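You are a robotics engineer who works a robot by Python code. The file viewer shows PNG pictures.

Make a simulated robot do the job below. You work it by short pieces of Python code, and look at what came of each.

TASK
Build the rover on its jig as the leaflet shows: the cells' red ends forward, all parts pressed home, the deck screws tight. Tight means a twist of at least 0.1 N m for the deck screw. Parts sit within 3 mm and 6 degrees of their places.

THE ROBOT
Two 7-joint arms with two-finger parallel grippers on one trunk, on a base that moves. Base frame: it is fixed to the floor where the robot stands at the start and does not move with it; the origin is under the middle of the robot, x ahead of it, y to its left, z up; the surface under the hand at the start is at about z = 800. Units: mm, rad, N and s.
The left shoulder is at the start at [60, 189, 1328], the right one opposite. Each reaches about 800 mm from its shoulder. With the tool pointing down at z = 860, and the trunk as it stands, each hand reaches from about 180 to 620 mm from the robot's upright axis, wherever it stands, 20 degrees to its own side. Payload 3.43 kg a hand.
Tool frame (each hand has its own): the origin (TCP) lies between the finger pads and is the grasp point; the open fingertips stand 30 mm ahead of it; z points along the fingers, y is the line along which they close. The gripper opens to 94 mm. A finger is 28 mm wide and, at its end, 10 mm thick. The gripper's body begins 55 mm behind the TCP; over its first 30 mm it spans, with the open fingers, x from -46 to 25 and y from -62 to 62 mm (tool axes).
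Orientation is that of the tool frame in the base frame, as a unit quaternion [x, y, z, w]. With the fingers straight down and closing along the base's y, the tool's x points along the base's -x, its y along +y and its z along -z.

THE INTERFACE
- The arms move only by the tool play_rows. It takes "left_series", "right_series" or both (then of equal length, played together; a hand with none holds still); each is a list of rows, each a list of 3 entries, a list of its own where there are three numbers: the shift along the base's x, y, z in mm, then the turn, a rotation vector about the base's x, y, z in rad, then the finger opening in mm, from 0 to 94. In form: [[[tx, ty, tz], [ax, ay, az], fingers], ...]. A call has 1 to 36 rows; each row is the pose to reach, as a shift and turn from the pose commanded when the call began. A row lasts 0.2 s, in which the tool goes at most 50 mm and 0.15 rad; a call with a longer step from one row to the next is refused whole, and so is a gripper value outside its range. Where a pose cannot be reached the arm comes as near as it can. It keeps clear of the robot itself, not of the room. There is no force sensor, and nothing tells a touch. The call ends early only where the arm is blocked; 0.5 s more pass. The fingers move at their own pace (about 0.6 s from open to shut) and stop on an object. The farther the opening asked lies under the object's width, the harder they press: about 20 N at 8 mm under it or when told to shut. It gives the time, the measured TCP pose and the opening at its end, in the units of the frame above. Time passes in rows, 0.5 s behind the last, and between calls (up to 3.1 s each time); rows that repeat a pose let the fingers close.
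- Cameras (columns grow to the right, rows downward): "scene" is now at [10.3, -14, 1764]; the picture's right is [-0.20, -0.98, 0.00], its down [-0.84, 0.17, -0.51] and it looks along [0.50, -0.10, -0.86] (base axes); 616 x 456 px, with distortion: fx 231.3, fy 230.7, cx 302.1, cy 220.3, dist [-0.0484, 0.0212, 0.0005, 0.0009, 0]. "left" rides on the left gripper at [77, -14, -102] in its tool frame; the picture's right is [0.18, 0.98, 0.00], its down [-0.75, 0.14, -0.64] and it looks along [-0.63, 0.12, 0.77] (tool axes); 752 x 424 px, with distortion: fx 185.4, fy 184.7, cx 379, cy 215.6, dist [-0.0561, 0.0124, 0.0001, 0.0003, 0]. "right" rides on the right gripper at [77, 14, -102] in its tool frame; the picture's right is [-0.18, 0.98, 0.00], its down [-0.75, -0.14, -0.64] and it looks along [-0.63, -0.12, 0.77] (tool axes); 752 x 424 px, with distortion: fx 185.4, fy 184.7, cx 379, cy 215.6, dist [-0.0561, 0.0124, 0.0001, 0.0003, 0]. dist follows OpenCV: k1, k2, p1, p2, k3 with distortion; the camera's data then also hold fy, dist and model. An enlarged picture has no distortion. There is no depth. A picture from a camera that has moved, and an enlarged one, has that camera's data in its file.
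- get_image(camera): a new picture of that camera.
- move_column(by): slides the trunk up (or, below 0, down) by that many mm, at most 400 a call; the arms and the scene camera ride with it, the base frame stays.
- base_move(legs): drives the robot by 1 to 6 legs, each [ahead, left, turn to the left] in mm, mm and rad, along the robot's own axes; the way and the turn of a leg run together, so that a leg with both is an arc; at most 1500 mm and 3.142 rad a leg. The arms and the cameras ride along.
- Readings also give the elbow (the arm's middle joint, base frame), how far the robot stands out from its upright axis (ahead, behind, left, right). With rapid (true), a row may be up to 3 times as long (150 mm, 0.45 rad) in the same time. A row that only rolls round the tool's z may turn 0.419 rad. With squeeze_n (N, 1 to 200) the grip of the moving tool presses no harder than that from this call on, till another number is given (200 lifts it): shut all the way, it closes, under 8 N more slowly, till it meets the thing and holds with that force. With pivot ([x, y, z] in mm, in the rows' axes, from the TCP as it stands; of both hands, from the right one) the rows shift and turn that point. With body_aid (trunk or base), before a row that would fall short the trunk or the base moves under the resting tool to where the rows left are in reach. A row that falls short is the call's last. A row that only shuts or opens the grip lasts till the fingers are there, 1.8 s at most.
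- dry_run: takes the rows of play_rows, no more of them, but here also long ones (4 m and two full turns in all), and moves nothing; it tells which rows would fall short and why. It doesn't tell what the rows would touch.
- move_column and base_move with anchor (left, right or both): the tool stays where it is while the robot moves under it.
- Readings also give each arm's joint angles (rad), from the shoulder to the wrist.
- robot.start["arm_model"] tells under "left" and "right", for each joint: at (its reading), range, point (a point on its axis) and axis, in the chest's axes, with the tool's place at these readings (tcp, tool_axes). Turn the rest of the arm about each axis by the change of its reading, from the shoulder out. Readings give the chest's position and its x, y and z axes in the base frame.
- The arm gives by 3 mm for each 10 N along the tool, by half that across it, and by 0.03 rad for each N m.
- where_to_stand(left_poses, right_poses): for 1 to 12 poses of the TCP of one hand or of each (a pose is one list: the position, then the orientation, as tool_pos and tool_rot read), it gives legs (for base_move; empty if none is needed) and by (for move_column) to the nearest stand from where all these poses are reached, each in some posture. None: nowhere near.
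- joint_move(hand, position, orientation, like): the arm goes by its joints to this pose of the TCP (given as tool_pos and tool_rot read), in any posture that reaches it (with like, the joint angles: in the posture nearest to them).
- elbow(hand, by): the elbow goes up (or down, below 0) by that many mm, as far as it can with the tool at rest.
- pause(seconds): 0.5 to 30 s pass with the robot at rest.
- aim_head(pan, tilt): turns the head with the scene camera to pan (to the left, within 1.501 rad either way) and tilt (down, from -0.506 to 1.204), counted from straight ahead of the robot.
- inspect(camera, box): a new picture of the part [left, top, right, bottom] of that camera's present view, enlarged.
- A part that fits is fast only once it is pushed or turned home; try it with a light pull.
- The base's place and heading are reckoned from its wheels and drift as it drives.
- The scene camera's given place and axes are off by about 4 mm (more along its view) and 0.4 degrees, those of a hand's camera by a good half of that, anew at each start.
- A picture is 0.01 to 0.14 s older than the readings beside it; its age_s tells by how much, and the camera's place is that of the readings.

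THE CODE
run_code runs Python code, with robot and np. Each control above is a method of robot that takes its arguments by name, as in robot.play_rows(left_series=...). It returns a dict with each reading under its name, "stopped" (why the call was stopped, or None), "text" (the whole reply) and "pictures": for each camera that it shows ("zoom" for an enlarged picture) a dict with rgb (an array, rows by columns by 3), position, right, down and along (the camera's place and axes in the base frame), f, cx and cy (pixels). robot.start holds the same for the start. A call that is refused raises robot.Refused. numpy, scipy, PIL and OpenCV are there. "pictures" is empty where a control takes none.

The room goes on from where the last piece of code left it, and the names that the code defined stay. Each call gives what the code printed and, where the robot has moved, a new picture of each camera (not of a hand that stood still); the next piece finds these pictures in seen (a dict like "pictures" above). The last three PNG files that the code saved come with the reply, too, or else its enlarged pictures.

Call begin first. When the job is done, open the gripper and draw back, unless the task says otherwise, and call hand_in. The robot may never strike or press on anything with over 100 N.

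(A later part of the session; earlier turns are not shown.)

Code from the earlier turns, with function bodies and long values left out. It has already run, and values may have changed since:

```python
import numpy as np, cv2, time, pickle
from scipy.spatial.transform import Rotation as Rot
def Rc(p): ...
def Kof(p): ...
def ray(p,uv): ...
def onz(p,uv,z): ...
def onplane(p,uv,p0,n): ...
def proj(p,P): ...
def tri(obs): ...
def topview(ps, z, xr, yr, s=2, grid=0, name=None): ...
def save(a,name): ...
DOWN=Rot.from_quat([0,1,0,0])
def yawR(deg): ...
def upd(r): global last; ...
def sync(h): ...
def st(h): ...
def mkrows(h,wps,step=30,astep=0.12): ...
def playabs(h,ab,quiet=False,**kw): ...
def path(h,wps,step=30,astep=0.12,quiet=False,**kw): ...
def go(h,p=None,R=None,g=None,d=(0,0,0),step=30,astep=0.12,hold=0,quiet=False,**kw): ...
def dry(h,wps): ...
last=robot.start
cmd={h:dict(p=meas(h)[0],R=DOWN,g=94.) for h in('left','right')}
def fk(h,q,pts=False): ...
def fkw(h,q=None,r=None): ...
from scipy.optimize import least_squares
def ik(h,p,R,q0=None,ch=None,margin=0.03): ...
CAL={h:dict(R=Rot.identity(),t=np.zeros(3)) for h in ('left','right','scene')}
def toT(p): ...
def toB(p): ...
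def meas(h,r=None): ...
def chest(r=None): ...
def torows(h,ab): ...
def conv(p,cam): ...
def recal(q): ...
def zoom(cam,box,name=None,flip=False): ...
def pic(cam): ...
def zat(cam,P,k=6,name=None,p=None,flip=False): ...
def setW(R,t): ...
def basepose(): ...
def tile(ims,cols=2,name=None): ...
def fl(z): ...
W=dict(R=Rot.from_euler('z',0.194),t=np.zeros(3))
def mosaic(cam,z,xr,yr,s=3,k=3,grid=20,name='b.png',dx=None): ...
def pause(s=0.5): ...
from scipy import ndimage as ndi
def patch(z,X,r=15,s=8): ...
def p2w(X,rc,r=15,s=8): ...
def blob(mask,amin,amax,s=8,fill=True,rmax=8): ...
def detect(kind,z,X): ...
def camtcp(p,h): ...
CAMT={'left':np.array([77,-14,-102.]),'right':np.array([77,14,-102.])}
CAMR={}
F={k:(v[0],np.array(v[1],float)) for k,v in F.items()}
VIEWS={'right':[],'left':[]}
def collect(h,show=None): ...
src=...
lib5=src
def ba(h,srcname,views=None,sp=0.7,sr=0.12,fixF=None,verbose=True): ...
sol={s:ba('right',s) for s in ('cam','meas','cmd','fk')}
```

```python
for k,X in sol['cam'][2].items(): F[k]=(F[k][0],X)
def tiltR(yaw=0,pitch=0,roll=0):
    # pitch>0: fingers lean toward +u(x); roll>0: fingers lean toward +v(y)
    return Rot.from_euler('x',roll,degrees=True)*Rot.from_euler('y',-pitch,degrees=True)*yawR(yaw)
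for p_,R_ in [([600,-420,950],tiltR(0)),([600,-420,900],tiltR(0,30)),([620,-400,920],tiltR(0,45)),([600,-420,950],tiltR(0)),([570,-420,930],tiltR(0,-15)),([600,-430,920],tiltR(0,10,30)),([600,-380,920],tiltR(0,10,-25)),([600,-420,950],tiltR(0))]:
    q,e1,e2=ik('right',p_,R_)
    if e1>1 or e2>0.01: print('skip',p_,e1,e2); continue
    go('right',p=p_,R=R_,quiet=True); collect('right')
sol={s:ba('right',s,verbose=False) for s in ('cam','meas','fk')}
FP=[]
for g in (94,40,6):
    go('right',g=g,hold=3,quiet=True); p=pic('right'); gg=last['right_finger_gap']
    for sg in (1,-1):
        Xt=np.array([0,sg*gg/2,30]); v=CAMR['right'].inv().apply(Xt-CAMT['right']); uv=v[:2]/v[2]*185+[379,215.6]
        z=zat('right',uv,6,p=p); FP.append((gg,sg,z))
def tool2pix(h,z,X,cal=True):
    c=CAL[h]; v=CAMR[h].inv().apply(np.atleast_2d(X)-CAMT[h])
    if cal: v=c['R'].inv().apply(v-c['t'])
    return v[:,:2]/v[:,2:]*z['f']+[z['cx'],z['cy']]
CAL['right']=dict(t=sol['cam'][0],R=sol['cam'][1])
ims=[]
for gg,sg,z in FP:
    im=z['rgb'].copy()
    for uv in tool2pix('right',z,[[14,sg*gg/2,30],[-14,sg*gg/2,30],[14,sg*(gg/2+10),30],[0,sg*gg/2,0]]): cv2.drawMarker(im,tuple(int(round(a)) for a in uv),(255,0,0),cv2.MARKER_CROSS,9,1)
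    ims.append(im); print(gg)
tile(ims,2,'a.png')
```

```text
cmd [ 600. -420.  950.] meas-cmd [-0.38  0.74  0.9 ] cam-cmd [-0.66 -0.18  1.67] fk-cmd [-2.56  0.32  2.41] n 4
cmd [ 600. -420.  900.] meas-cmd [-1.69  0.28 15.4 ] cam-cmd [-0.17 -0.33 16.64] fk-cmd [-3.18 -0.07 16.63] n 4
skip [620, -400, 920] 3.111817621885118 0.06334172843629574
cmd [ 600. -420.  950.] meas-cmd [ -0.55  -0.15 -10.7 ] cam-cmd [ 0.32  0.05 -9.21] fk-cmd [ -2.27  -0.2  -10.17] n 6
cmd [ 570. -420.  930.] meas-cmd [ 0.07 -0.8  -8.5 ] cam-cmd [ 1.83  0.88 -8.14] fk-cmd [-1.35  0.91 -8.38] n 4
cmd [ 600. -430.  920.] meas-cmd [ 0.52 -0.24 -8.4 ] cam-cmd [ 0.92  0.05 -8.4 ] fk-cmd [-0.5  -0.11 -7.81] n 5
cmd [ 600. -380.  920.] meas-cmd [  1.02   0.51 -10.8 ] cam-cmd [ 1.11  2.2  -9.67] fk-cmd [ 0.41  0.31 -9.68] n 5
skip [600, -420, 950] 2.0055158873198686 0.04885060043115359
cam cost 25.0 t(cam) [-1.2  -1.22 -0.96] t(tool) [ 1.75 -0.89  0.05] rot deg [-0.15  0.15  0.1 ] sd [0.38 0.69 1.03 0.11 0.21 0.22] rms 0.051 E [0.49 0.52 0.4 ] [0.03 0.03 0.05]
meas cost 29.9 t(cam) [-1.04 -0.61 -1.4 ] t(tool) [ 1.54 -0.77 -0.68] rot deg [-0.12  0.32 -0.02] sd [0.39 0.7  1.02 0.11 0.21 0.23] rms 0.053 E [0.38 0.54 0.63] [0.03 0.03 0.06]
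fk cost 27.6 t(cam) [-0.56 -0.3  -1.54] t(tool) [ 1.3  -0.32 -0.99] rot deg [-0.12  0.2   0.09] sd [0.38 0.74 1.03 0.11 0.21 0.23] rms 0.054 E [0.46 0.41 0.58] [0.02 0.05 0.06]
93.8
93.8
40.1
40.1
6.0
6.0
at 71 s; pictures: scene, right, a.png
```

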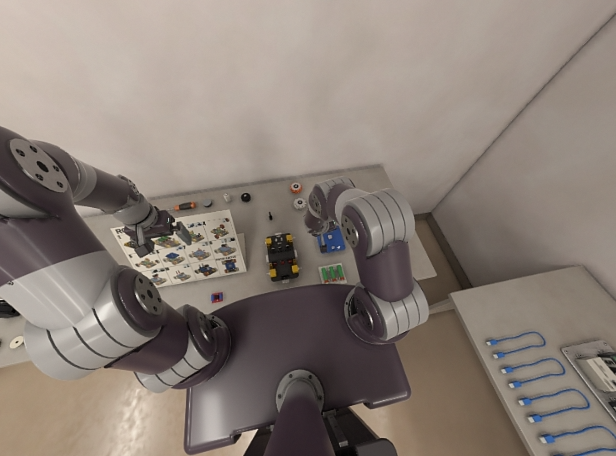

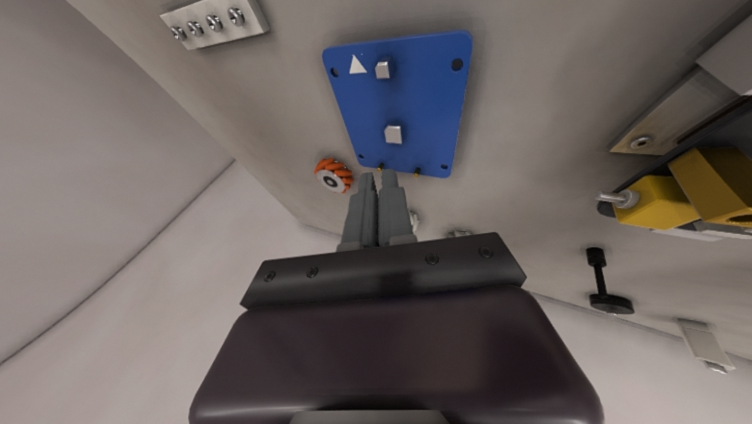

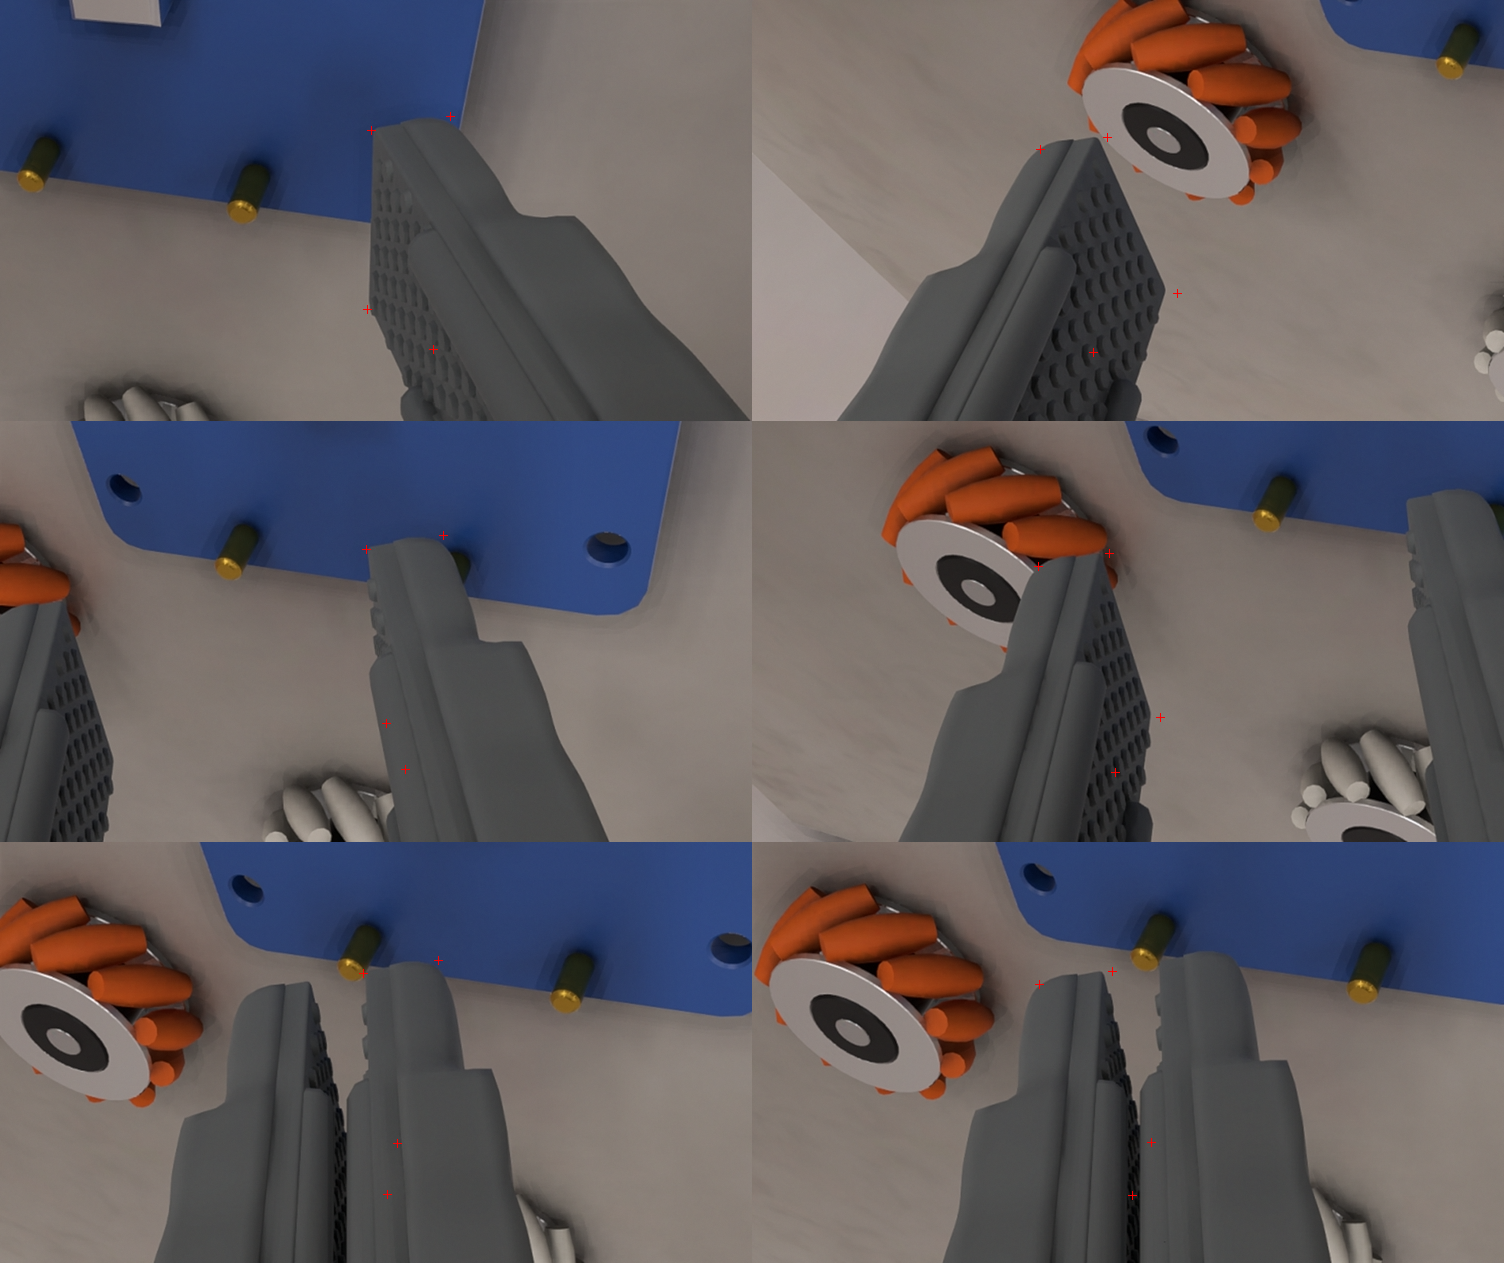

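```python
for V in VIEWS['right'][-8:]: print(V['cmd'][0],V['meas'][0],V['chest'][0],V['q'])
print(last['text']); st('right')
```

```text
[ 600. -420.  930.] [ 599.03 -418.64  931.1 ] [ 155.89 -165.15 1329.6 ] [0.168, 1.183, 0.124, 1.667, -0.037, 0.166, 1.621]
[ 600. -420.  930.] [ 599.05 -418.54  931.2 ] [ 155.89 -165.15 1329.6 ] [0.168, 1.183, 0.124, 1.667, -0.037, 0.166, 1.621]
[ 600. -420.  950.] [ 599.62 -419.26  950.9 ] [ 155.89 -165.15 1329.6 ] [0.175, 1.11, 0.147, 1.698, -0.009, 0.183, -0.161]
[ 600. -420.  900.] [ 598.31 -419.72  915.4 ] [ 154.52 -165.9  1325.2 ] [0.209, 0.497, 1.672, 0.592, 1.073, 0.075, -1.264]
[ 600. -420.  950.] [ 599.45 -420.15  939.3 ] [ 155.03 -165.9  1325.2 ] [0.183, 1.005, 0.374, 1.632, 0.852, 0.021, -1.031]
[ 570. -420.  930.] [ 570.07 -420.8   921.5 ] [ 155.61 -164.48 1335.9 ] [0.175, 1.414, -0.218, 1.801, -0.089, 0.291, -0.086]
[ 600. -430.  920.] [ 600.52 -430.24  911.6 ] [ 154.97 -166.19 1335.7 ] [0.49, 1.478, -0.124, 1.733, 1.55, 0.585, -1.943]
[ 600. -380.  920.] [ 601.02 -379.49  909.2 ] [ 155.71 -165.52 1330.6 ] [-0.171, 0.775, 1.25, 0.89, 1.552, -0.469, -1.492]
clock: 71.4
left_tool_pos: [464.8, 228.5, 1198.1]
left_tool_rot: [-0.099, 0.995, 0.0, -0.001]
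left_finger_gap: 93.9
left_joint angles: [0.363, 0.168, 0.319, 2.082, 0.0, 0.574, -0.361]
left_elbow: [316.2, 136.4, 1616.1]
right_tool_pos: [663.1, -255.4, 908.6]
right_tool_rot: [-0.124, 0.958, -0.202, 0.158]
right_finger_gap: 6.0
right_joint angles: [-0.175, 0.78, 1.243, 0.894, 1.559, -0.471, -1.496]
right_elbow: [503.6, -218.7, 1346.6]
right joints allow a turn about the tool's z of: [4.887, -1.92]
trunk travel left (down, up): [-904.0, 86.0]
robot x, y, heading: [183.7, -131.7, 0.198]
stands out: [475.0, 259.0, 360.0, 265.0]
chest position: [184.7, -132.6, 1330.6]
chest axes: [[0.9803, 0.1973, -0.0015], [-0.1973, 0.9803, -0.0005], [0.0014, 0.0007, 1.0]]
head pan, tilt: [-0.197, 1.033]
right meas [ 601.42 -378.44  908.6 ] err [  1.42   1.56 -11.4 ] roterr(deg) [-0.26 -5.65  2.62] gap 6.0 stopped None t 71.4
at 71 s; pictures: none, as the robot has not moved
```

```python
lib6=r'''
def playabs(h,ab,quiet=False,free=True,**kw):
    r=None
    while ab:
        n=0
        while n<min(36,len(ab)) and (ab[n][1]*cmd[h]['R'].inv()).magnitude()<2.9: n+=1
        ch,ab=ab[:n],ab[n:]
        r=upd(robot.play_rows(**{h+'_series':torows(h,ch)},**kw))
        cmd[h].update(p=ch[-1][0],R=ch[-1][1],g=ch[-1][2])
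        head=r['text'].split('clock:')[0].strip()
        extra=[l for l in r['text'].split('\n') if l and l.split(':')[0] not in r and 'joints allow' not in l]
        if extra: print('MSG:',extra)
        p,R=meas(h); e=np.linalg.norm(p-cmd[h]['p']); a=np.degrees((R*cmd[h]['R'].inv()).magnitude())
        if r['stopped'] or (free and (e>6 or a>1.5)):
            print('STOPPED/OFF:',r['stopped']); st(h); raise RuntimeError('stopped')
    if not quiet: st(h)
    return r
def jmove(h,p,R,like=None):
    kw={} if like is None else dict(like=[float(x) for x in like])
    r=upd(robot.joint_move(hand=h,position=[float(x) for x in toB(p)],orientation=[float(x) for x in (W['R']*R).as_quat()],**kw))
    cmd[h].update(p=np.array(p,float),R=R); st(h); print(r[h+'_joint angles'],r['stopped'])
    return r
def tiltR(yaw=0,pitch=0,roll=0):
    return Rot.from_euler('x',roll,degrees=True)*Rot.from_euler('y',-pitch,degrees=True)*yawR(yaw)
def tool2pix(h,z,X):
    c=CAL[h]; v=CAMR[h].inv().apply(np.atleast_2d(X)-CAMT[h]); v=c['R'].inv().apply(v-c['t'])
    return v[:,:2]/v[:,2:]*z['f']+[z['cx'],z['cy']]
'''
open('lib6.py','w').write(lib6); exec(lib6)
sync('right')
go('right',d=[-40,0,100])
jmove('right',[520,-400,1020],DOWN,like=[0.15,0.7,0.3,1.9,0,0.3,-0.15])
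print(last['text'])
```

```text
right meas [ 559.84 -376.9  1010.7 ] err [-1.58  1.55  2.1 ] roterr(deg) [ 0.08 -0.2   0.17] gap 6.0 stopped None t 72.7
right meas [ 520.28 -399.8  1020.5 ] err [0.28 0.2  0.5 ] roterr(deg) [ 0.13  0.1  -0.22] gap 6.0 stopped None t 74.8
[0.155, 0.632, 0.588, 1.855, 0.016, 0.068, -0.162] None
clock: 74.8
left_tool_pos: [464.5, 228.0, 1198.5]
left_tool_rot: [-0.099, 0.995, 0.0, -0.001]
left_finger_gap: 93.9
left_joint angles: [0.363, 0.077, 0.527, 1.962, 0.0, 0.576, -0.363]
left_elbow: [312.3, 133.3, 1612.9]
right_tool_pos: [587.6, -292.0, 1020.5]
right_tool_rot: [-0.095, 0.996, 0.001, -0.001]
right_finger_gap: 6.0
right_joint angles: [0.155, 0.632, 0.588, 1.855, 0.016, 0.068, -0.162]
right_elbow: [534.9, -297.0, 1492.1]
trunk travel left (down, up): [-904.0, 86.0]
robot x, y, heading: [183.7, -131.7, 0.198]
stands out: [411.0, 259.0, 360.0, 284.0]
chest position: [184.4, -131.9, 1343.6]
chest axes: [[0.9804, 0.1973, -0.0012], [-0.1973, 0.9804, -0.0001], [0.0012, 0.0003, 1.0]]
head pan, tilt: [-0.197, 1.033]
at 75 s; pictures: scene, right
```

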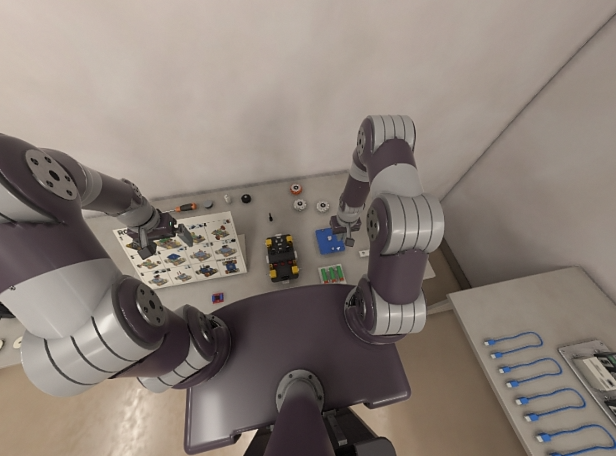

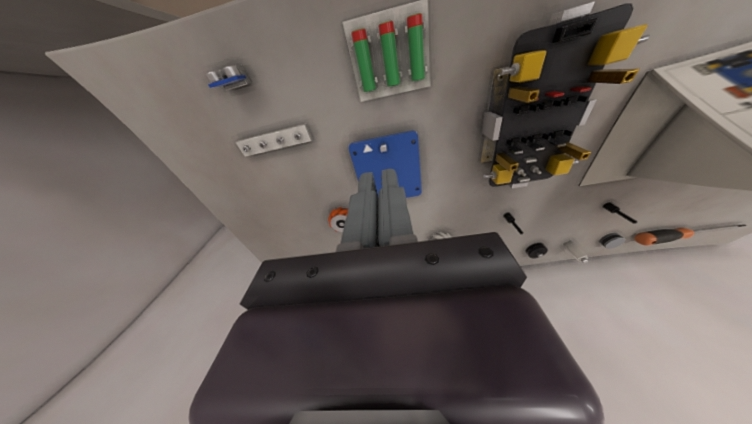

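```python
def fingerres(h,ct,cr,FO,dl):
    res=[]
    for z,gg,sg,sx,uv in FO:
        X=np.array([14*sx,sg*(gg/2+dl),30]); v=cr.inv().apply(CAMR[h].inv().apply(X-CAMT[h])-ct)
        res.append((v[:2]/v[2]-(np.array(uv)-[z['cx'],z['cy']])/z['f'])*v[2])
    return np.concatenate(res)
FO={'right':[(FP[0][2],93.8,1,1,(373,129)),(FP[0][2],93.8,1,-1,(371,313)),(FP[1][2],93.8,-1,1,(345,138)),(FP[1][2],93.8,-1,-1,(413,291)),(FP[2][2],40.1,1,1,(368,127)),(FP[3][2],40.1,-1,1,(347,133)),(FP[3][2],40.1,-1,-1,(398,294)),(FP[5][2],6,1,1,(407,116)),(FP[5][2],6,-1,1,(350,130))]}
def avgpose(h,V):
    pos,M=V['raw']; T=M*CAMR[h].inv(); p1=pos-T.apply(CAMT[h])
    return (p1+V['meas'][0])/2,Rot.concatenate([T,V['meas'][1]]).mean()
def ba2(h,Vs,fixF=None):
    keys=sorted({k for V in Vs for k in V['obs']}); nk=len(keys)
    Bs=[]
    for V in Vs:
        pos,M=V['raw']; p,R=avgpose(h,V); Bs.append((p+(M*CAMR[h].inv()).apply(CAMT[h]),M))
    def f(x,det=False):
        ct,cr=x[:3],Rot.from_rotvec(x[3:6]*0.01); X=x[7:7+3*nk].reshape(-1,3); E=x[7+3*nk:].reshape(-1,6); res=[]
        for V,(pos,M),e in zip(Vs,Bs,E):
            tcp=pos-(M*CAMR[h].inv()).apply(CAMT[h]); Re=Rot.from_rotvec(e[3:]*0.01)
            P=tcp+Re.apply(pos+M.apply(ct)-tcp)+e[:3]; Mi=(Re*M*cr).inv()
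            for k,o in V['obs'].items():
                v=Mi.apply(X[keys.index(k)]-P); res.append((v[:2]/v[2]-o[0])*v[2]/0.12)
        res=np.concatenate(res); fr=fingerres(h,ct,cr,FO[h],x[6])
        if det: return res*0.12,fr
        ex=[(X[i]-fixF[k])/0.3 for i,k in enumerate(keys) if fixF and k in fixF]
        return np.r_[res,fr/0.3,(E[:,:3]/0.45).ravel(),(E[:,3:]*0.573/0.08).ravel(),x[:3]/2,x[3:6]/0.5,np.ravel(ex)]
    x0=np.r_[np.zeros(7),np.ravel([F[k][1] for k in keys]),np.zeros(6*len(Vs))]
    s=least_squares(f,x0,loss='soft_l1',f_scale=1.5); x=s.x; E=x[7+3*nk:].reshape(-1,6); a,b=f(x,True)
    print('t(tool)',CAMR[h].apply(x[:3]),'rot',x[3:6]*0.573,'dl',x[6],'rms',a.std(),'finger',b,'E',E[:,:3].std(0),E[:,3:].std(0)*0.573)
    return x[:3],Rot.from_rotvec(x[3:6]*0.01),dict(zip(keys,x[7:7+3*nk].reshape(-1,3))),E
s=ba2('right',VIEWS['right']); print(s[2])
CAL['right']=dict(t=s[0],R=s[1]); FX=s[2]
for k,X in FX.items(): F[k]=(F[k][0],X)
sync('left'); go('left',p=[430,130,1200],R=DOWN)
go('right',p=[520,-330,1130],g=94)
def column(by):
    r=upd(robot.move_column(by=by))
    for h in cmd: sync(h)
    print(r['stopped'],chest()[0],meas('left')[0],meas('right')[0])
column(-150)
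```

```text
t(tool) [ 1.48 -0.5   0.08] rot [-0.14  0.19  0.  ] dl 0.8863026191712003 rms 0.053542670106403095 finger [ 0.18 -0.09 -0.15 -0.76  0.03 -0.15  0.38  0.27  0.19 -0.12 -0.02 -0.11  0.12  0.29  0.18  0.39  0.02 -0.11] E [0.3  0.3  0.41] [0.02 0.02 0.05]
{'h1': array([ 549.68, -447.43,  817.36]), 'h2': array([ 639.55, -446.74,  817.41]), 'h3': array([ 548.86, -349.51,  817.37]), 'h4': array([ 638.84, -348.75,  817.47]), 'tri': array([ 546.52, -424.41,  820.45]), 'w1': array([ 694.52, -515.42,  826.12]), 'w2': array([ 784.18, -409.21,  826.11]), 'w3': array([ 814.06, -298.22,  826.27])}
left meas [ 430.18  128.68 1200.  ] err [ 0.18 -1.32  0.  ] roterr(deg) [-0.    0.    0.36] gap 93.9 stopped None t 75.9
right meas [ 517.03 -329.76 1129.4 ] err [-2.97  0.24 -0.6 ] roterr(deg) [ 0.    0.   -0.09] gap 94.0 stopped None t 77.3
None [ 153.06 -165.51 1193.3 ] [ 429.82  129.47 1050.4 ] [ 517.   -329.35  981.2 ]
at 80 s; pictures: scene, right, left
```

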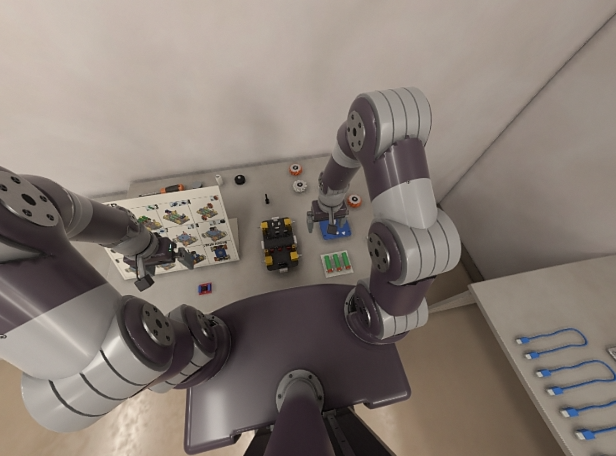

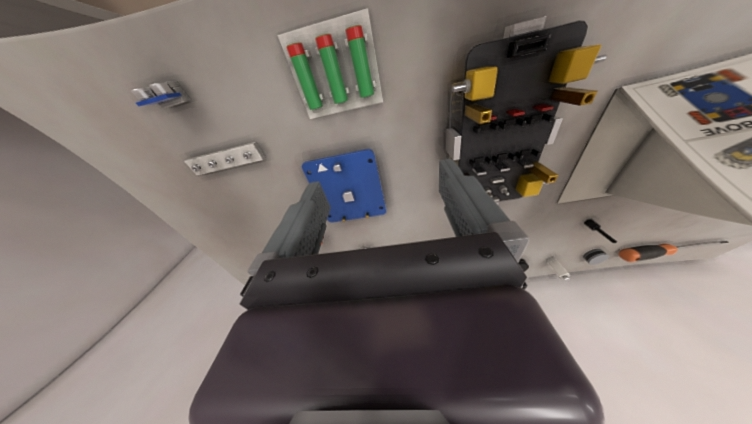

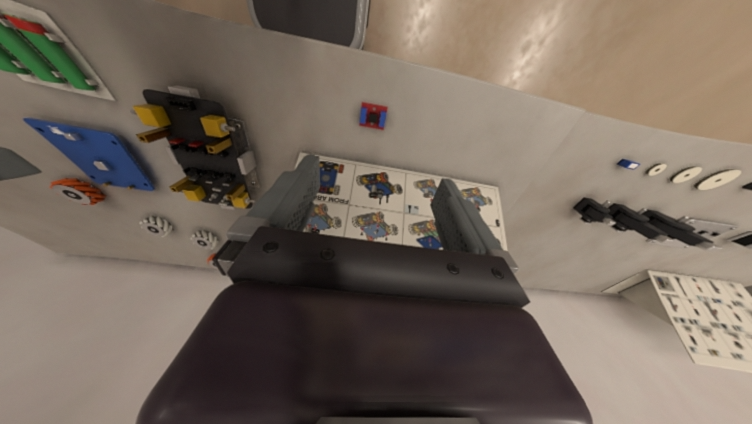

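```python
lib7=r'''
class View:
    def __init__(s,h,wait=True):
        if wait: pause(0.5)
        s.h=h; p=pic(h); s.ps=[p]; s.full=p; s.gap=last.get(h+'_finger_gap')
        if h!='scene':
            s.meas=meas(h); s.cmd=(cmd[h]['p'].copy(),cmd[h]['R'])
            pos,M=p['raw']; T=M*CAMR[h].inv(); p1=pos-T.apply(CAMT[h])
            s.settcp((p1+s.meas[0])/2,T); s.p0,s.R0=s.p.copy(),s.R
    def settcp(s,p,R):
        s.p,s.R=np.array(p,float),R; raw=(s.p+R.apply(CAMT[s.h]),R*CAMR[s.h])
        for q in s.ps: q['raw']=raw; recal(q)
    @property
    def o(s): return s.full['position']
    def zoom(s,P,k=6):
        z=zat(s.h,P,k,p=s.full); z['raw']=s.full['raw']; recal(z); s.ps.append(z); s.ps.sort(key=lambda q:q['f']); return z
    def sees(s,P,m=10):
        uv=np.atleast_2d(proj(s.full,P)); H,Wd=s.full['rgb'].shape[:2]
        return bool(((uv[:,0]>m)&(uv[:,0]<Wd-m)&(uv[:,1]>m)&(uv[:,1]<H-m)).all())
    def best(s,P,m=10):
        for q in s.ps[::-1]:
            uv=np.atleast_2d(proj(q,P)); H,Wd=q['rgb'].shape[:2]
            if ((uv[:,0]>m)&(uv[:,0]<Wd-m)&(uv[:,1]>m)&(uv[:,1]<H-m)).all(): return q
        return None
    def cover(s,Ps,k=6,m=60):
        for P in Ps:
            if not s.sees(P,3): continue
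            q=s.best(P,m)
            if q is None or q['f']<s.full['f']*k*0.72: s.zoom(P,k)
        return s
    def area(s,z,xr,yr,k=4,d=12):
        return s.cover([[x,y,z] for x in np.arange(xr[0]+d/2,xr[1],d) for y in np.arange(yr[0]+d/2,yr[1],d)],k,30)
    def top(s,z,xr,yr,sc=4,grid=10,name=None): return topview(s.ps,z,xr,yr,sc,grid,name)
    def plane(s,c,ax,ay,rx,ry,sc=6,grid=0):
        # picture right = ax, picture up = ay, centred on c
        c=np.array(c,float); ax=np.array(ax,float); ay=np.array(ay,float)
        A=np.arange(-int(rx*sc),int(rx*sc)+1)/sc; B=-np.arange(-int(ry*sc),int(ry*sc)+1)/sc
        G=(c+A[None,:,None]*ax+B[:,None,None]*ay).reshape(-1,3); out=np.zeros((len(B),len(A),3),np.uint8)
        for p in s.ps:
            uv=proj(p,G).reshape(len(B),len(A),2).astype(np.float32); h,w=p['rgb'].shape[:2]
            m=(uv[...,0]>1)&(uv[...,0]<w-2)&(uv[...,1]>1)&(uv[...,1]<h-2)
            if m.any(): out[m]=cv2.remap(p['rgb'],uv[...,0],uv[...,1],cv2.INTER_CUBIC)[m]
        if grid:
            for a in np.arange(-(rx//grid)*grid,rx+.01,grid):
                for b in np.arange(-(ry//grid)*grid,ry+.01,grid):
                    cv2.drawMarker(out,(int(round(int(rx*sc)+a*sc)),int(round(int(ry*sc)-b*sc))),(255,0,0) if a==0 and b==0 else (0,255,255),cv2.MARKER_CROSS,9 if a==0 and b==0 else 3,1)
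        return out
    def at(s,c,r=15,sc=8,grid=5): return s.plane(c,[0,-1,0],[1,0,0],r,r,sc,grid)
    def virt(s,c,r=40,n=600,up=(0,0,1),asp=1.0,segs=None):
        # a virtual pinhole picture centred on c
        c=np.array(c,float); a=c-s.o; d=np.linalg.norm(a); a/=d; x=np.cross(a,up); x/=np.linalg.norm(x); y=np.cross(a,x)
        im=s.plane(c,x,-y,r,r*asp,n/2/r)
        q=dict(rgb=im,position=s.o.copy(),right=x,down=y,along=a,f=d*n/2/r,cx=(im.shape[1]-1)/2,cy=(im.shape[0]-1)/2)
        return q
def gam(im,g=0.55):
    im=im['rgb'] if isinstance(im,dict) else im
    return (255*(im/255.)**g).astype(np.uint8)
def draw(q,polys,col=(255,0,0),im=None):
    im=q['rgb'].copy() if im is None else im
    for P in polys:
        uv=np.atleast_2d(proj(q,np.array(P,float)))
        if len(uv)==1: cv2.drawMarker(im,tuple(int(round(a)) for a in uv[0]),col,cv2.MARKER_CROSS,9,1)
        else: cv2.polylines(im,[np.round(uv*16).astype(np.int32)],False,col,1,cv2.LINE_AA,4)
    return im
def circ(c,r,n=(0,0,1),N=48):
    n=np.array(n,float); n/=np.linalg.norm(n); a=np.cross(n,[0.3,0.5,0.81]); a/=np.linalg.norm(a); b=np.cross(n,a); t=np.linspace(0,2*np.pi,N+1)[:,None]
    return np.array(c,float)+r*(np.cos(t)*a+np.sin(t)*b)
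def rect(c,a,b,yaw=0):
    return np.array(c,float)+Rot.from_euler('z',yaw,degrees=True).apply([[a/2,b/2,0],[a/2,-b/2,0],[-a/2,-b/2,0],[-a/2,b/2,0],[a/2,b/2,0]])
'''
open('lib7.py','w').write(lib7); exec(lib7)
RV=[]
for p_,yaw in [([530,-185,945],0),([620,-185,945],0),([545,-200,945],70),([545,-160,950],-80),([540,-160,945],-170)]:
    go('right',p=p_,R=yawR(yaw),astep=0.14); V=View('right').area(850,(435,655),(-250,-85),k=4); RV.append(V); print(len(V.ps),last['right_joint angles'])
ims=[gam(V.virt([545,-168,845],r=120,n=760,asp=0.75),0.7) for V in RV]
tile([ims[0],ims[2],ims[3],ims[4]],2,'a.png')
```

```text
right meas [ 530.28 -185.51  945.2 ] err [ 0.28 -0.51  0.2 ] roterr(deg) [ 0.01  0.11 -0.09] gap 94.0 stopped None t 81.4
9 [-0.485, 0.524, 0.463, 1.799, 0.007, 0.356, 0.485]
right meas [ 619.06 -188.07  943.1 ] err [-0.94 -3.07 -1.9 ] roterr(deg) [0.01 0.11 0.48] gap 94.0 stopped None t 82.9
8 [-0.384, 0.724, 0.344, 1.506, -0.002, 0.564, 0.382]
right meas [ 545.69 -199.44  943.4 ] err [ 0.69  0.56 -1.6 ] roterr(deg) [0.4  0.23 0.21] gap 94.0 stopped None t 85.5
9 [-0.428, 0.532, 0.468, 1.765, 0.016, 0.377, -0.806]
right meas [ 546.75 -159.8   948.5 ] err [ 1.75  0.2  -1.5 ] roterr(deg) [-0.25 -0.24  0.23] gap 94.0 stopped None t 90.8
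9 [-0.525, 0.562, 0.454, 1.688, -0.012, 0.438, 1.932]
STOPPED/OFF: None
right meas [ 541.38 -161.19  943.9 ] err [ 1.38 -1.19 -1.1 ] roterr(deg) [ 1.39  0.45 23.19] gap 94.0 stopped None t 94.2
Traceback (most recent call last):
  File "code23", line 75, in <module>
    go('right',p=p_,R=yawR(yaw),astep=0.14); V=View('right').area(850,(435,655),(-250,-85),k=4); RV.append(V); print(len(V.ps),last['right_joint angles'])
    ~~^^^^^^^^^^^^^^^^^^^^^^^^^^^^^^^^^^^^^
RuntimeError: stopped
at 94 s; pictures: scene, right, 337_zoom.png, 338_zoom.png, 339_zoom.png
```

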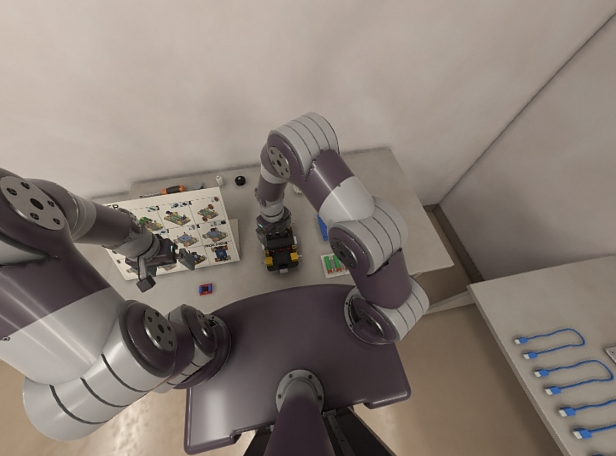

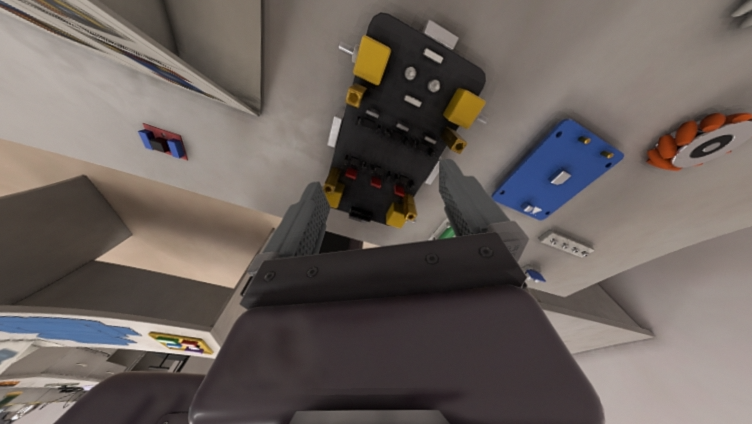

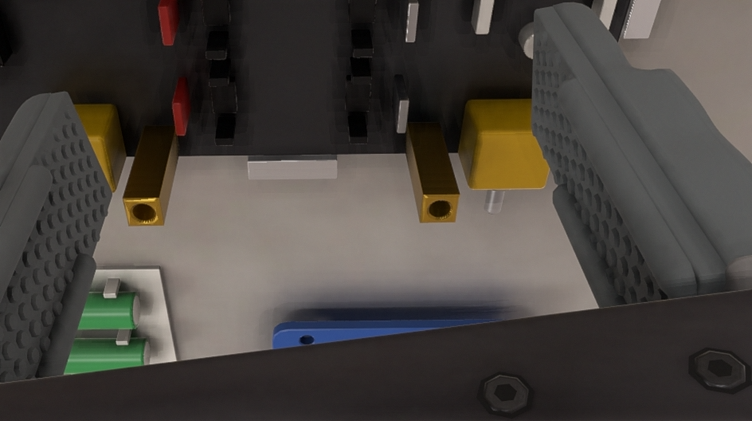

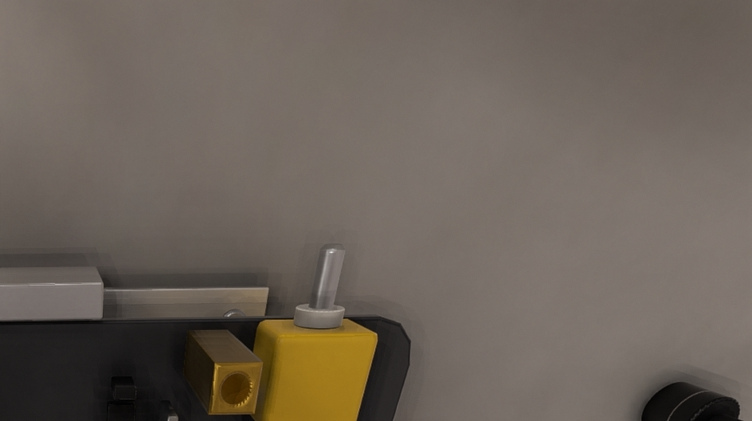

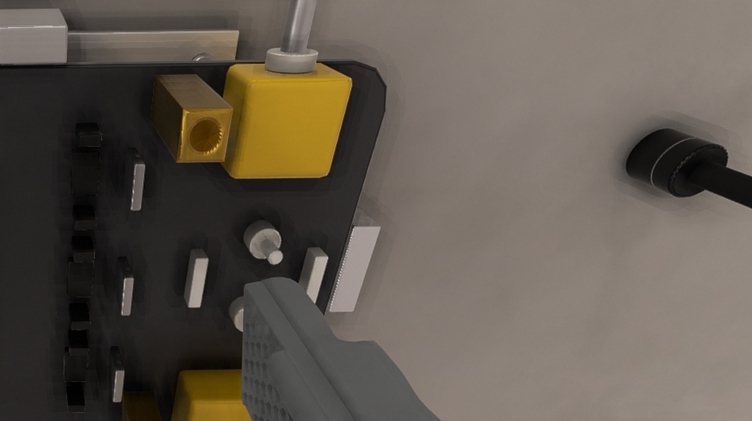

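```python
sync('right'); print(last['text'][:300])
V=View('right').area(850,(435,655),(-250,-85),k=4); RV.append(V)
r=robot.dry_run(right_series=[[[0,0,10],[0,0,0],94]]); print(r['text'],r.keys())
ims=[gam(V.virt([545,-168,845],r=110,n=760,asp=0.75),0.7) for V in RV]
tile([ims[0],ims[2],ims[3],ims[4]],2,'a.png')
```

```text
clock: 94.2
left_tool_pos: [397.3, 209.6, 1049.4]
left_tool_rot: [-0.1, 0.995, 0.0, -0.001]
left_finger_gap: 93.9
left_joint angles: [0.447, -0.147, 0.663, 2.145, -0.002, 0.48, -0.445]
left_elbow: [270.7, 113.0, 1477.8]
right_tool_pos: [562.3, -53.8, 943.9]
right_tool_rot: [0.926, 0.377, -0.004, -0.
every row is in reach dict_keys(['stopped', 'text', 'every row is in reach', 'pictures'])
at 95 s; pictures: scene, a.png
```

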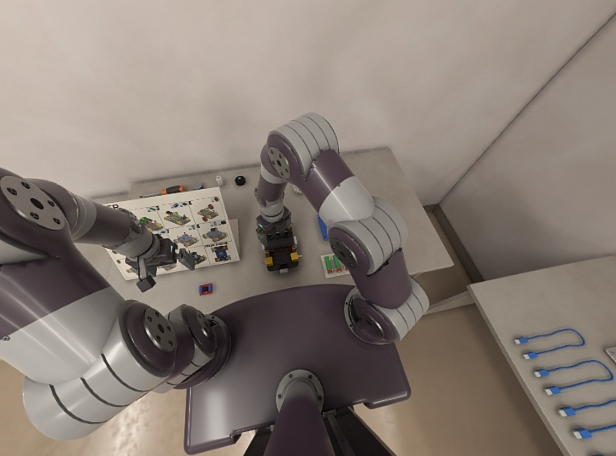

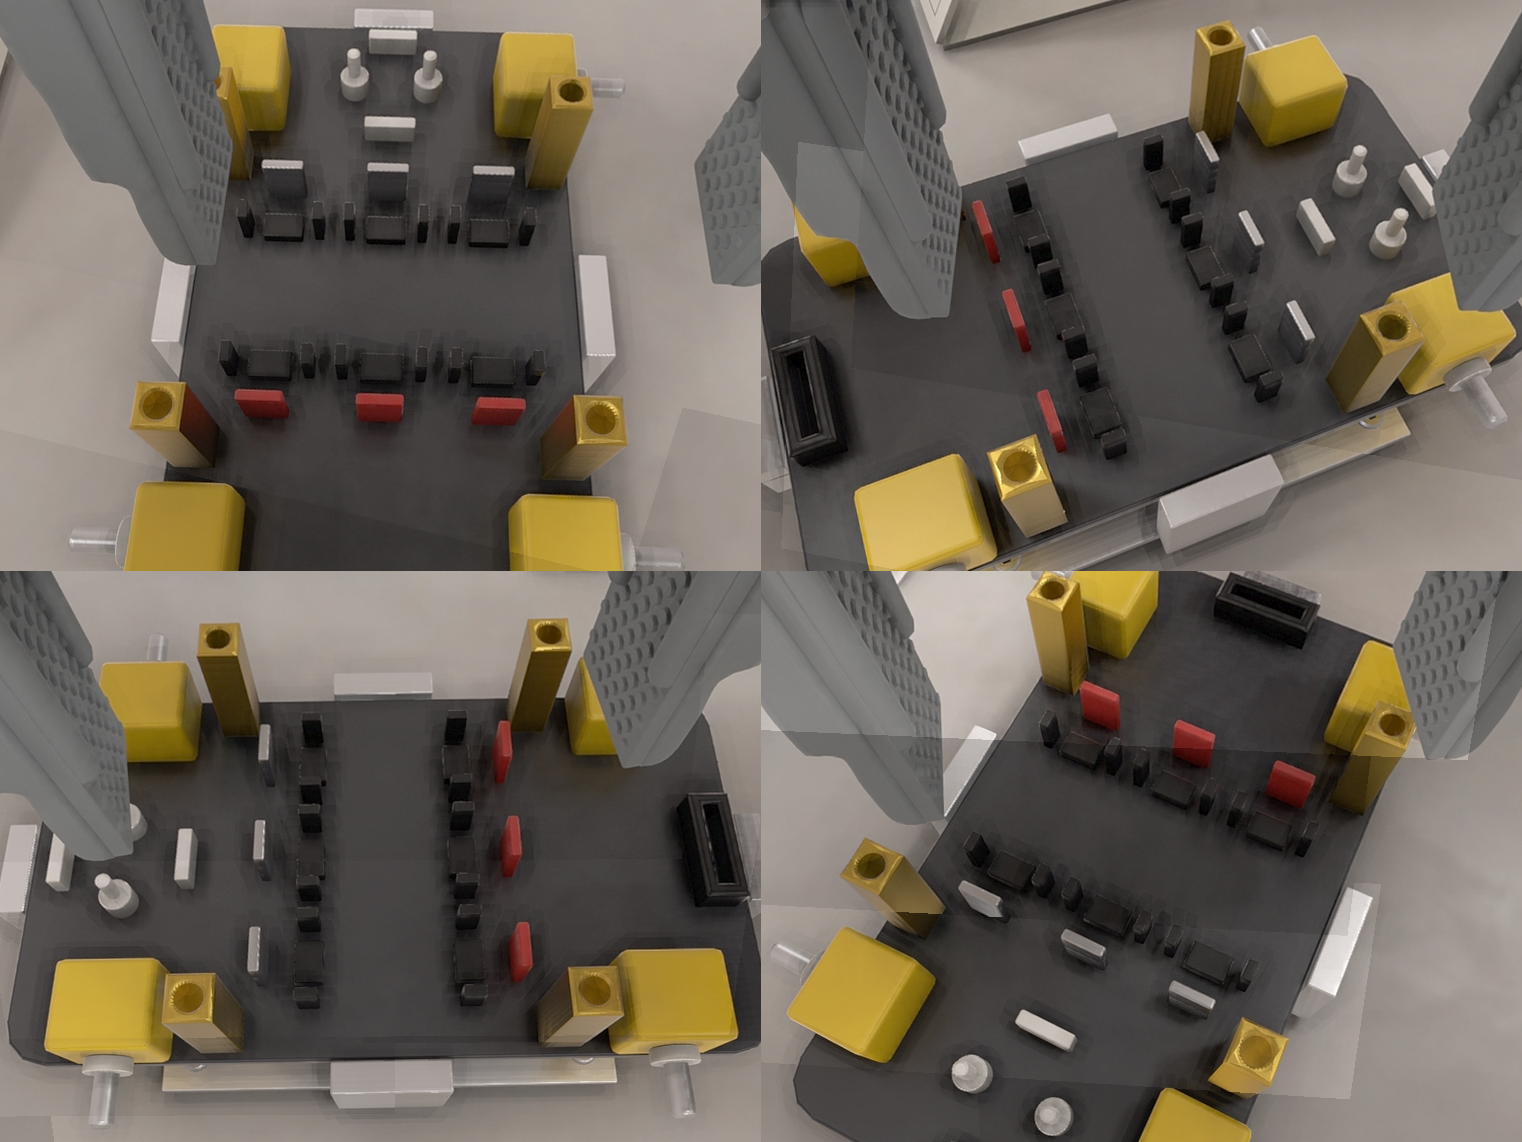

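```python
Q=[V.virt([545,-168,845],r=110,n=760,asp=0.75) for V in RV]
pk={'sNL':{0:(155,403),3:(595,419),4:(630,149)},'sNR':{0:(600,415),2:(259,463),3:(548,62),4:(292,17)},'sFR':{0:(572,90),2:(631,326),3:(218,66),4:(110,295)},'sFL':{2:(459,37),3:(188,426),4:(500,476)},
'pinL':{0:(353,53),2:(597,150),3:(101,308),4:(293,547)},'pinR':{0:(431,55),2:(640,213),4:(202,499)},'redM':{0:(380,397),2:(248,319),3:(516,275)},'greyM':{0:(388,167),2:(493,226),3:(258,270),4:(323,371)},
'barF':{0:(390,120),2:(557,222),3:(183,286),4:(282,459)},'plate':{2:(433,428)},'slot':{2:(39,398),3:(713,277),4:(507,28)},'stopR':{0:(598,305),2:(459,490),3:(383,110)},'axFL':{2:(494,31),3:(99,550)},'axFR':{0:(624,88),2:(736,416),3:(158,66),4:(13,378)}}
for k,d in pk.items():
    if len(d)>1: print(k,*tri([(Q[i],uv) for i,uv in d.items()]))
S={k:tri([(Q[i],uv) for i,uv in pk[k].items()])[0] for k in ('sNL','sNR','sFL','sFR')}
tile([V.at(S[k],10,10,0) for k in S for V in RV],5,'a.png')
```

```text
sNL [ 497.27 -120.31  881.96] [0.04 0.95 0.93]
sNR [ 498.76 -217.73  882.51] [0.41 0.35 0.64 0.57]
sFR [ 588.28 -217.39  881.57] [0.53 0.46 0.24 0.19]
sFL [ 587.09 -119.03  882.  ] [0.58 0.64 0.89]
pinL [ 618.88 -155.51  858.79] [1.   0.37 0.7  1.  ]
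pinR [ 618.92 -180.02  858.99] [0.97 0.61 0.49]
redM [ 507.4  -168.67  852.71] [2.   1.21 1.29]
greyM [ 578.19 -168.26  857.36] [0.98 1.04 0.81 0.72]
barF [ 601.43 -168.24  847.43] [0.6  0.29 1.03 0.68]
slot [ 448.26 -169.38  848.61] [0.28 1.71 1.57]
stopR [ 543.   -230.61  842.91] [0.93 0.64 0.5 ]
axFL [613.52 -95.19 853.41] [0.07 0.07]
axFR [ 614.29 -241.11  853.24] [1.73 1.45 0.67 0.81]
at 95 s; pictures: a.png
```

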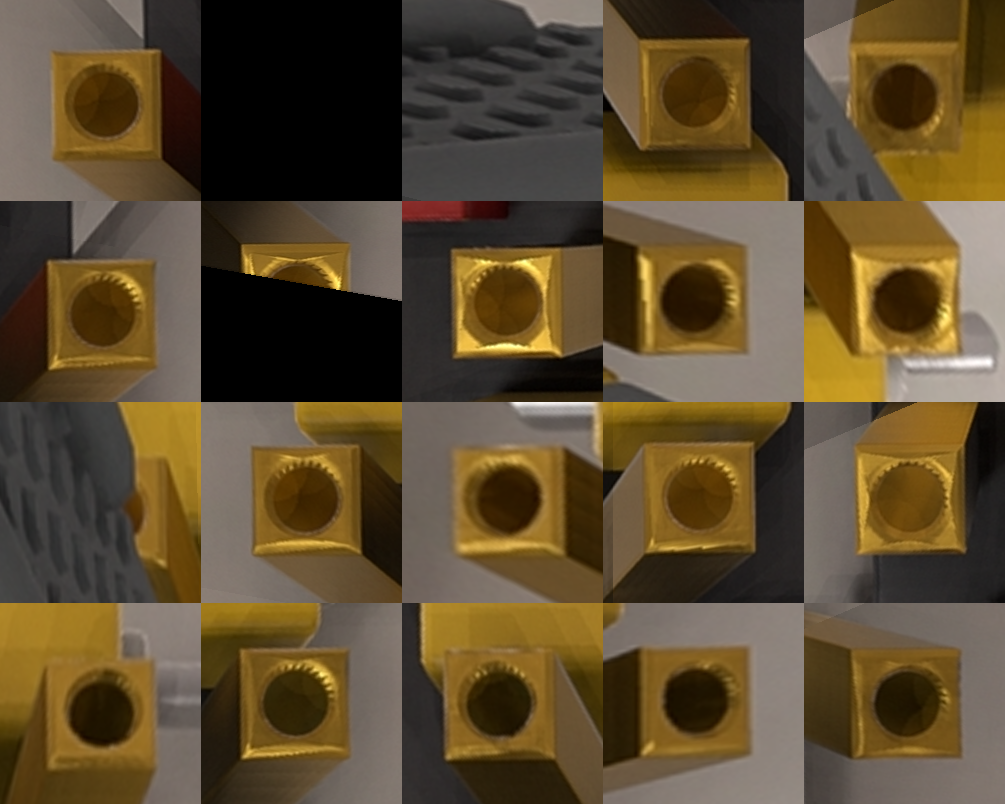

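```python
lib8=r'''
def shp_rect(a,b,c=(0,0),m=0.8,d=0.5):
    P=[];N=[]
    for sg in(1,-1):
        for t in np.arange(-b/2+m,b/2-m+1e-6,d): P.append((c[0]+sg*a/2,c[1]+t)); N.append((sg,0))
        for t in np.arange(-a/2+m,a/2-m+1e-6,d): P.append((c[0]+t,c[1]+sg*b/2)); N.append((0,sg))
    return np.c_[P,N]
def shp_circ(r,c=(0,0),d=0.5,a0=0,a1=360):
    t=np.radians(np.linspace(a0,a1,max(8,int(np.radians(a1-a0)*r/d)),endpoint=False)); N=np.c_[np.cos(t),np.sin(t)]
    return np.c_[np.array(c)+r*N,N]
def shp_poly(pts,m=0.8,d=0.5,closed=True):
    pts=np.array(pts,float); o=[]
    for i in range(len(pts) if closed else len(pts)-1):
        a,b=pts[i],pts[(i+1)%len(pts)]; L=np.linalg.norm(b-a); u=(b-a)/L
        for t in np.arange(m,L-m+1e-6,d): o.append(np.r_[a+u*t,u[1],-u[0]])
    return np.array(o)
def match(V,c,shape,rng=3,ax=(1,0,0),ay=(0,1,0),angs=(0,),scales=(1,),sc=10,sig=1.3,cap=9):
    # shape given in plane coordinates (ax, ay) about c.  returns centre, angle, scale, score, picture
    ax=np.array(ax,float); ay=np.array(ay,float); c=np.array(c,float)
    r=np.linalg.norm(shape[:,:2],axis=1).max()*max(scales) if len(angs)>1 or angs[0]!=0 else np.abs(shape[:,:2]).max()*max(scales)
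    r=float(np.ceil(r+rng+1.5))
    im=V.plane(c,-ay,ax,r,r,sc); f=255*(im.astype(np.float32)/255)**0.7
    f=cv2.GaussianBlur(f,(0,0),sig); gx=cv2.Sobel(f,cv2.CV_32F,1,0,ksize=3)/8; gy=cv2.Sobel(f,cv2.CV_32F,0,1,ksize=3)/8
    bad=cv2.dilate((im.sum(2)==0).astype(np.uint8),np.ones((9,9)))>0; gx[bad]=0; gy[bad]=0
    n=int(rng*sc); c0=int(r*sc); best=None
    for a in angs:
        ca,sa=np.cos(np.radians(a)),np.sin(np.radians(a)); Rm=np.array([[ca,-sa],[sa,ca]])
        for s_ in scales:
            P=shape[:,:2]@Rm.T*s_; N=shape[:,2:4]@Rm.T; S=np.zeros((2*n+1,2*n+1),np.float32)
            for (px,py),(nx,ny) in zip(P,N):
                cen=(float(c0-py*sc),float(c0-px*sc))
                g=-ny*cv2.getRectSubPix(gx,(2*n+1,2*n+1),cen)-nx*cv2.getRectSubPix(gy,(2*n+1,2*n+1),cen) if False else None
                i0,j0=int(round(cen[1])),int(round(cen[0]))
                g=-ny*gx[i0-n:i0+n+1,j0-n:j0+n+1]-nx*gy[i0-n:i0+n+1,j0-n:j0+n+1]
                g=np.sqrt((g*g).mean(2)); S+=g/(g+cap)
            S=cv2.GaussianBlur(S/len(P),(0,0),0.7); i,j=np.unravel_index(np.argmax(S),S.shape)
            if best is None or S[i,j]>best[0]: best=(S[i,j],i,j,a,s_,S,P)
    sco,i,j,a,s_,S,P=best; di=dj=0
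    if 0<i<2*n and 0<j<2*n:
        di=0.5*(S[i-1,j]-S[i+1,j])/(S[i-1,j]-2*S[i,j]+S[i+1,j]-1e-9); dj=0.5*(S[i,j-1]-S[i,j+1])/(S[i,j-1]-2*S[i,j]+S[i,j+1]-1e-9)
    else: sco=sco*0.3
    dx,dy=-(i+di-n)/sc,-(j+dj-n)/sc
    im=gam(im,0.7)
    for px,py in P[::2]: im[int(round(c0-(px+dx)*sc)),int(round(c0-(py+dy)*sc))]=(255,0,0); im[int(round(c0-(px+dx)*sc)),int(round(c0-(py+dy)*sc))+1]=(0,255,255)
    return c+dx*ax+dy*ay,a,s_,float(sco),im
def rs(im,n=200): return cv2.resize(im,(n,int(round(n*im.shape[0]/im.shape[1]))),interpolation=cv2.INTER_AREA)
def multiba(Vs,obs,X0,fix={},sp=0.45,sr=0.08,sig=0.12,apply=True):
    # obs: list (per view) of {name: point on the ray}
    keys=[k for k in X0 if k not in fix and any(k in o for o in obs)]; nk=len(keys)
    D=[{k:(lambda v:v/np.linalg.norm(v))(V.R.inv().apply(P-V.o)) for k,P in o.items()} for V,o in zip(Vs,obs)]
    oc=[V.R.inv().apply(V.o-V.p) for V in Vs]
    def f(x,det=False):
        X=dict(zip(keys,x[:3*nk].reshape(-1,3))); X.update(fix); E=x[3*nk:].reshape(-1,6); res=[]
        for V,d,e,o_ in zip(Vs,D,E,oc):
            R=Rot.from_rotvec(e[3:]*0.01)*V.R0; o=V.p0+e[:3]+R.apply(o_)
            for k,v in d.items(): res.append(np.cross(X[k]-o,R.apply(v)))
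        res=np.array(res).reshape(-1,3)
        if det: return np.linalg.norm(res,axis=1)
        return np.r_[res.ravel()/sig,(E[:,:3]/sp).ravel(),(E[:,3:]*0.573/sr).ravel(),(x[:3*nk]-x0[:3*nk])/20]
    x0=np.r_[np.ravel([X0[k] for k in keys]),np.zeros(6*len(Vs))]
    s=least_squares(f,x0,loss='soft_l1',f_scale=1.5); x=s.x; E=x[3*nk:].reshape(-1,6)
    if apply:
        for V,e in zip(Vs,E): V.settcp(V.p0+e[:3],Rot.from_rotvec(e[3:]*0.01)*V.R0)
    return dict(zip(keys,x[:3*nk].reshape(-1,3))),E*[1,1,1,.573,.573,.573],f(x,True)
'''
open('lib8.py','w').write(lib8); exec(lib8)
SO=np.vstack([shp_rect(10.8,10.8),shp_circ(3.3)])
obs=[];ims=[]
for V in RV:
    o={}
    for k in S:
        if not V.sees(circ(S[k],7),2): ims.append(np.zeros((200,200,3),np.uint8)); continue
        X,a,s_,sco,im=match(V,S[k],SO); ims.append(rs(im)); print(k,round(sco,2),end='; ')
        if sco>0.36: o[k]=X
    obs.append(o); print()
tile(ims,8,'a.png')
X,E,res=multiba(RV,obs,S); print(X,E,res,sep='\n')
```

```text
sNL 0.42; sNR 0.45; sFL 0.18; sFR 0.39; 
sFL 0.43; sFR 0.49; 
sNL 0.17; sNR 0.49; sFL 0.42; sFR 0.4; 
sNL 0.44; sNR 0.45; sFL 0.48; sFR 0.46; 
sNL 0.37; sNR 0.45; sFL 0.39; sFR 0.44; 
{'sNL': array([ 497.52, -120.02,  881.02]), 'sNR': array([ 498.46, -217.98,  881.09]), 'sFL': array([ 587.72, -119.26,  881.04]), 'sFR': array([ 588.4 , -217.17,  880.99])}
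[[ 0.36  0.48  0.45  0.02 -0.01  0.02]
 [-0.15 -0.2   0.22  0.01  0.01 -0.04]
 [-0.14 -0.27  0.04 -0.04  0.01  0.  ]
 [-0.17 -0.28 -0.17  0.    0.   -0.  ]
 [ 0.13  0.35 -0.6   0.01 -0.01  0.03]]
[0.03 0.05 0.05 0.06 0.07 0.05 0.06 0.09 0.04 0.05 0.05 0.02 0.06 0.01 0.04 0.04]
at 95 s; pictures: a.png
```

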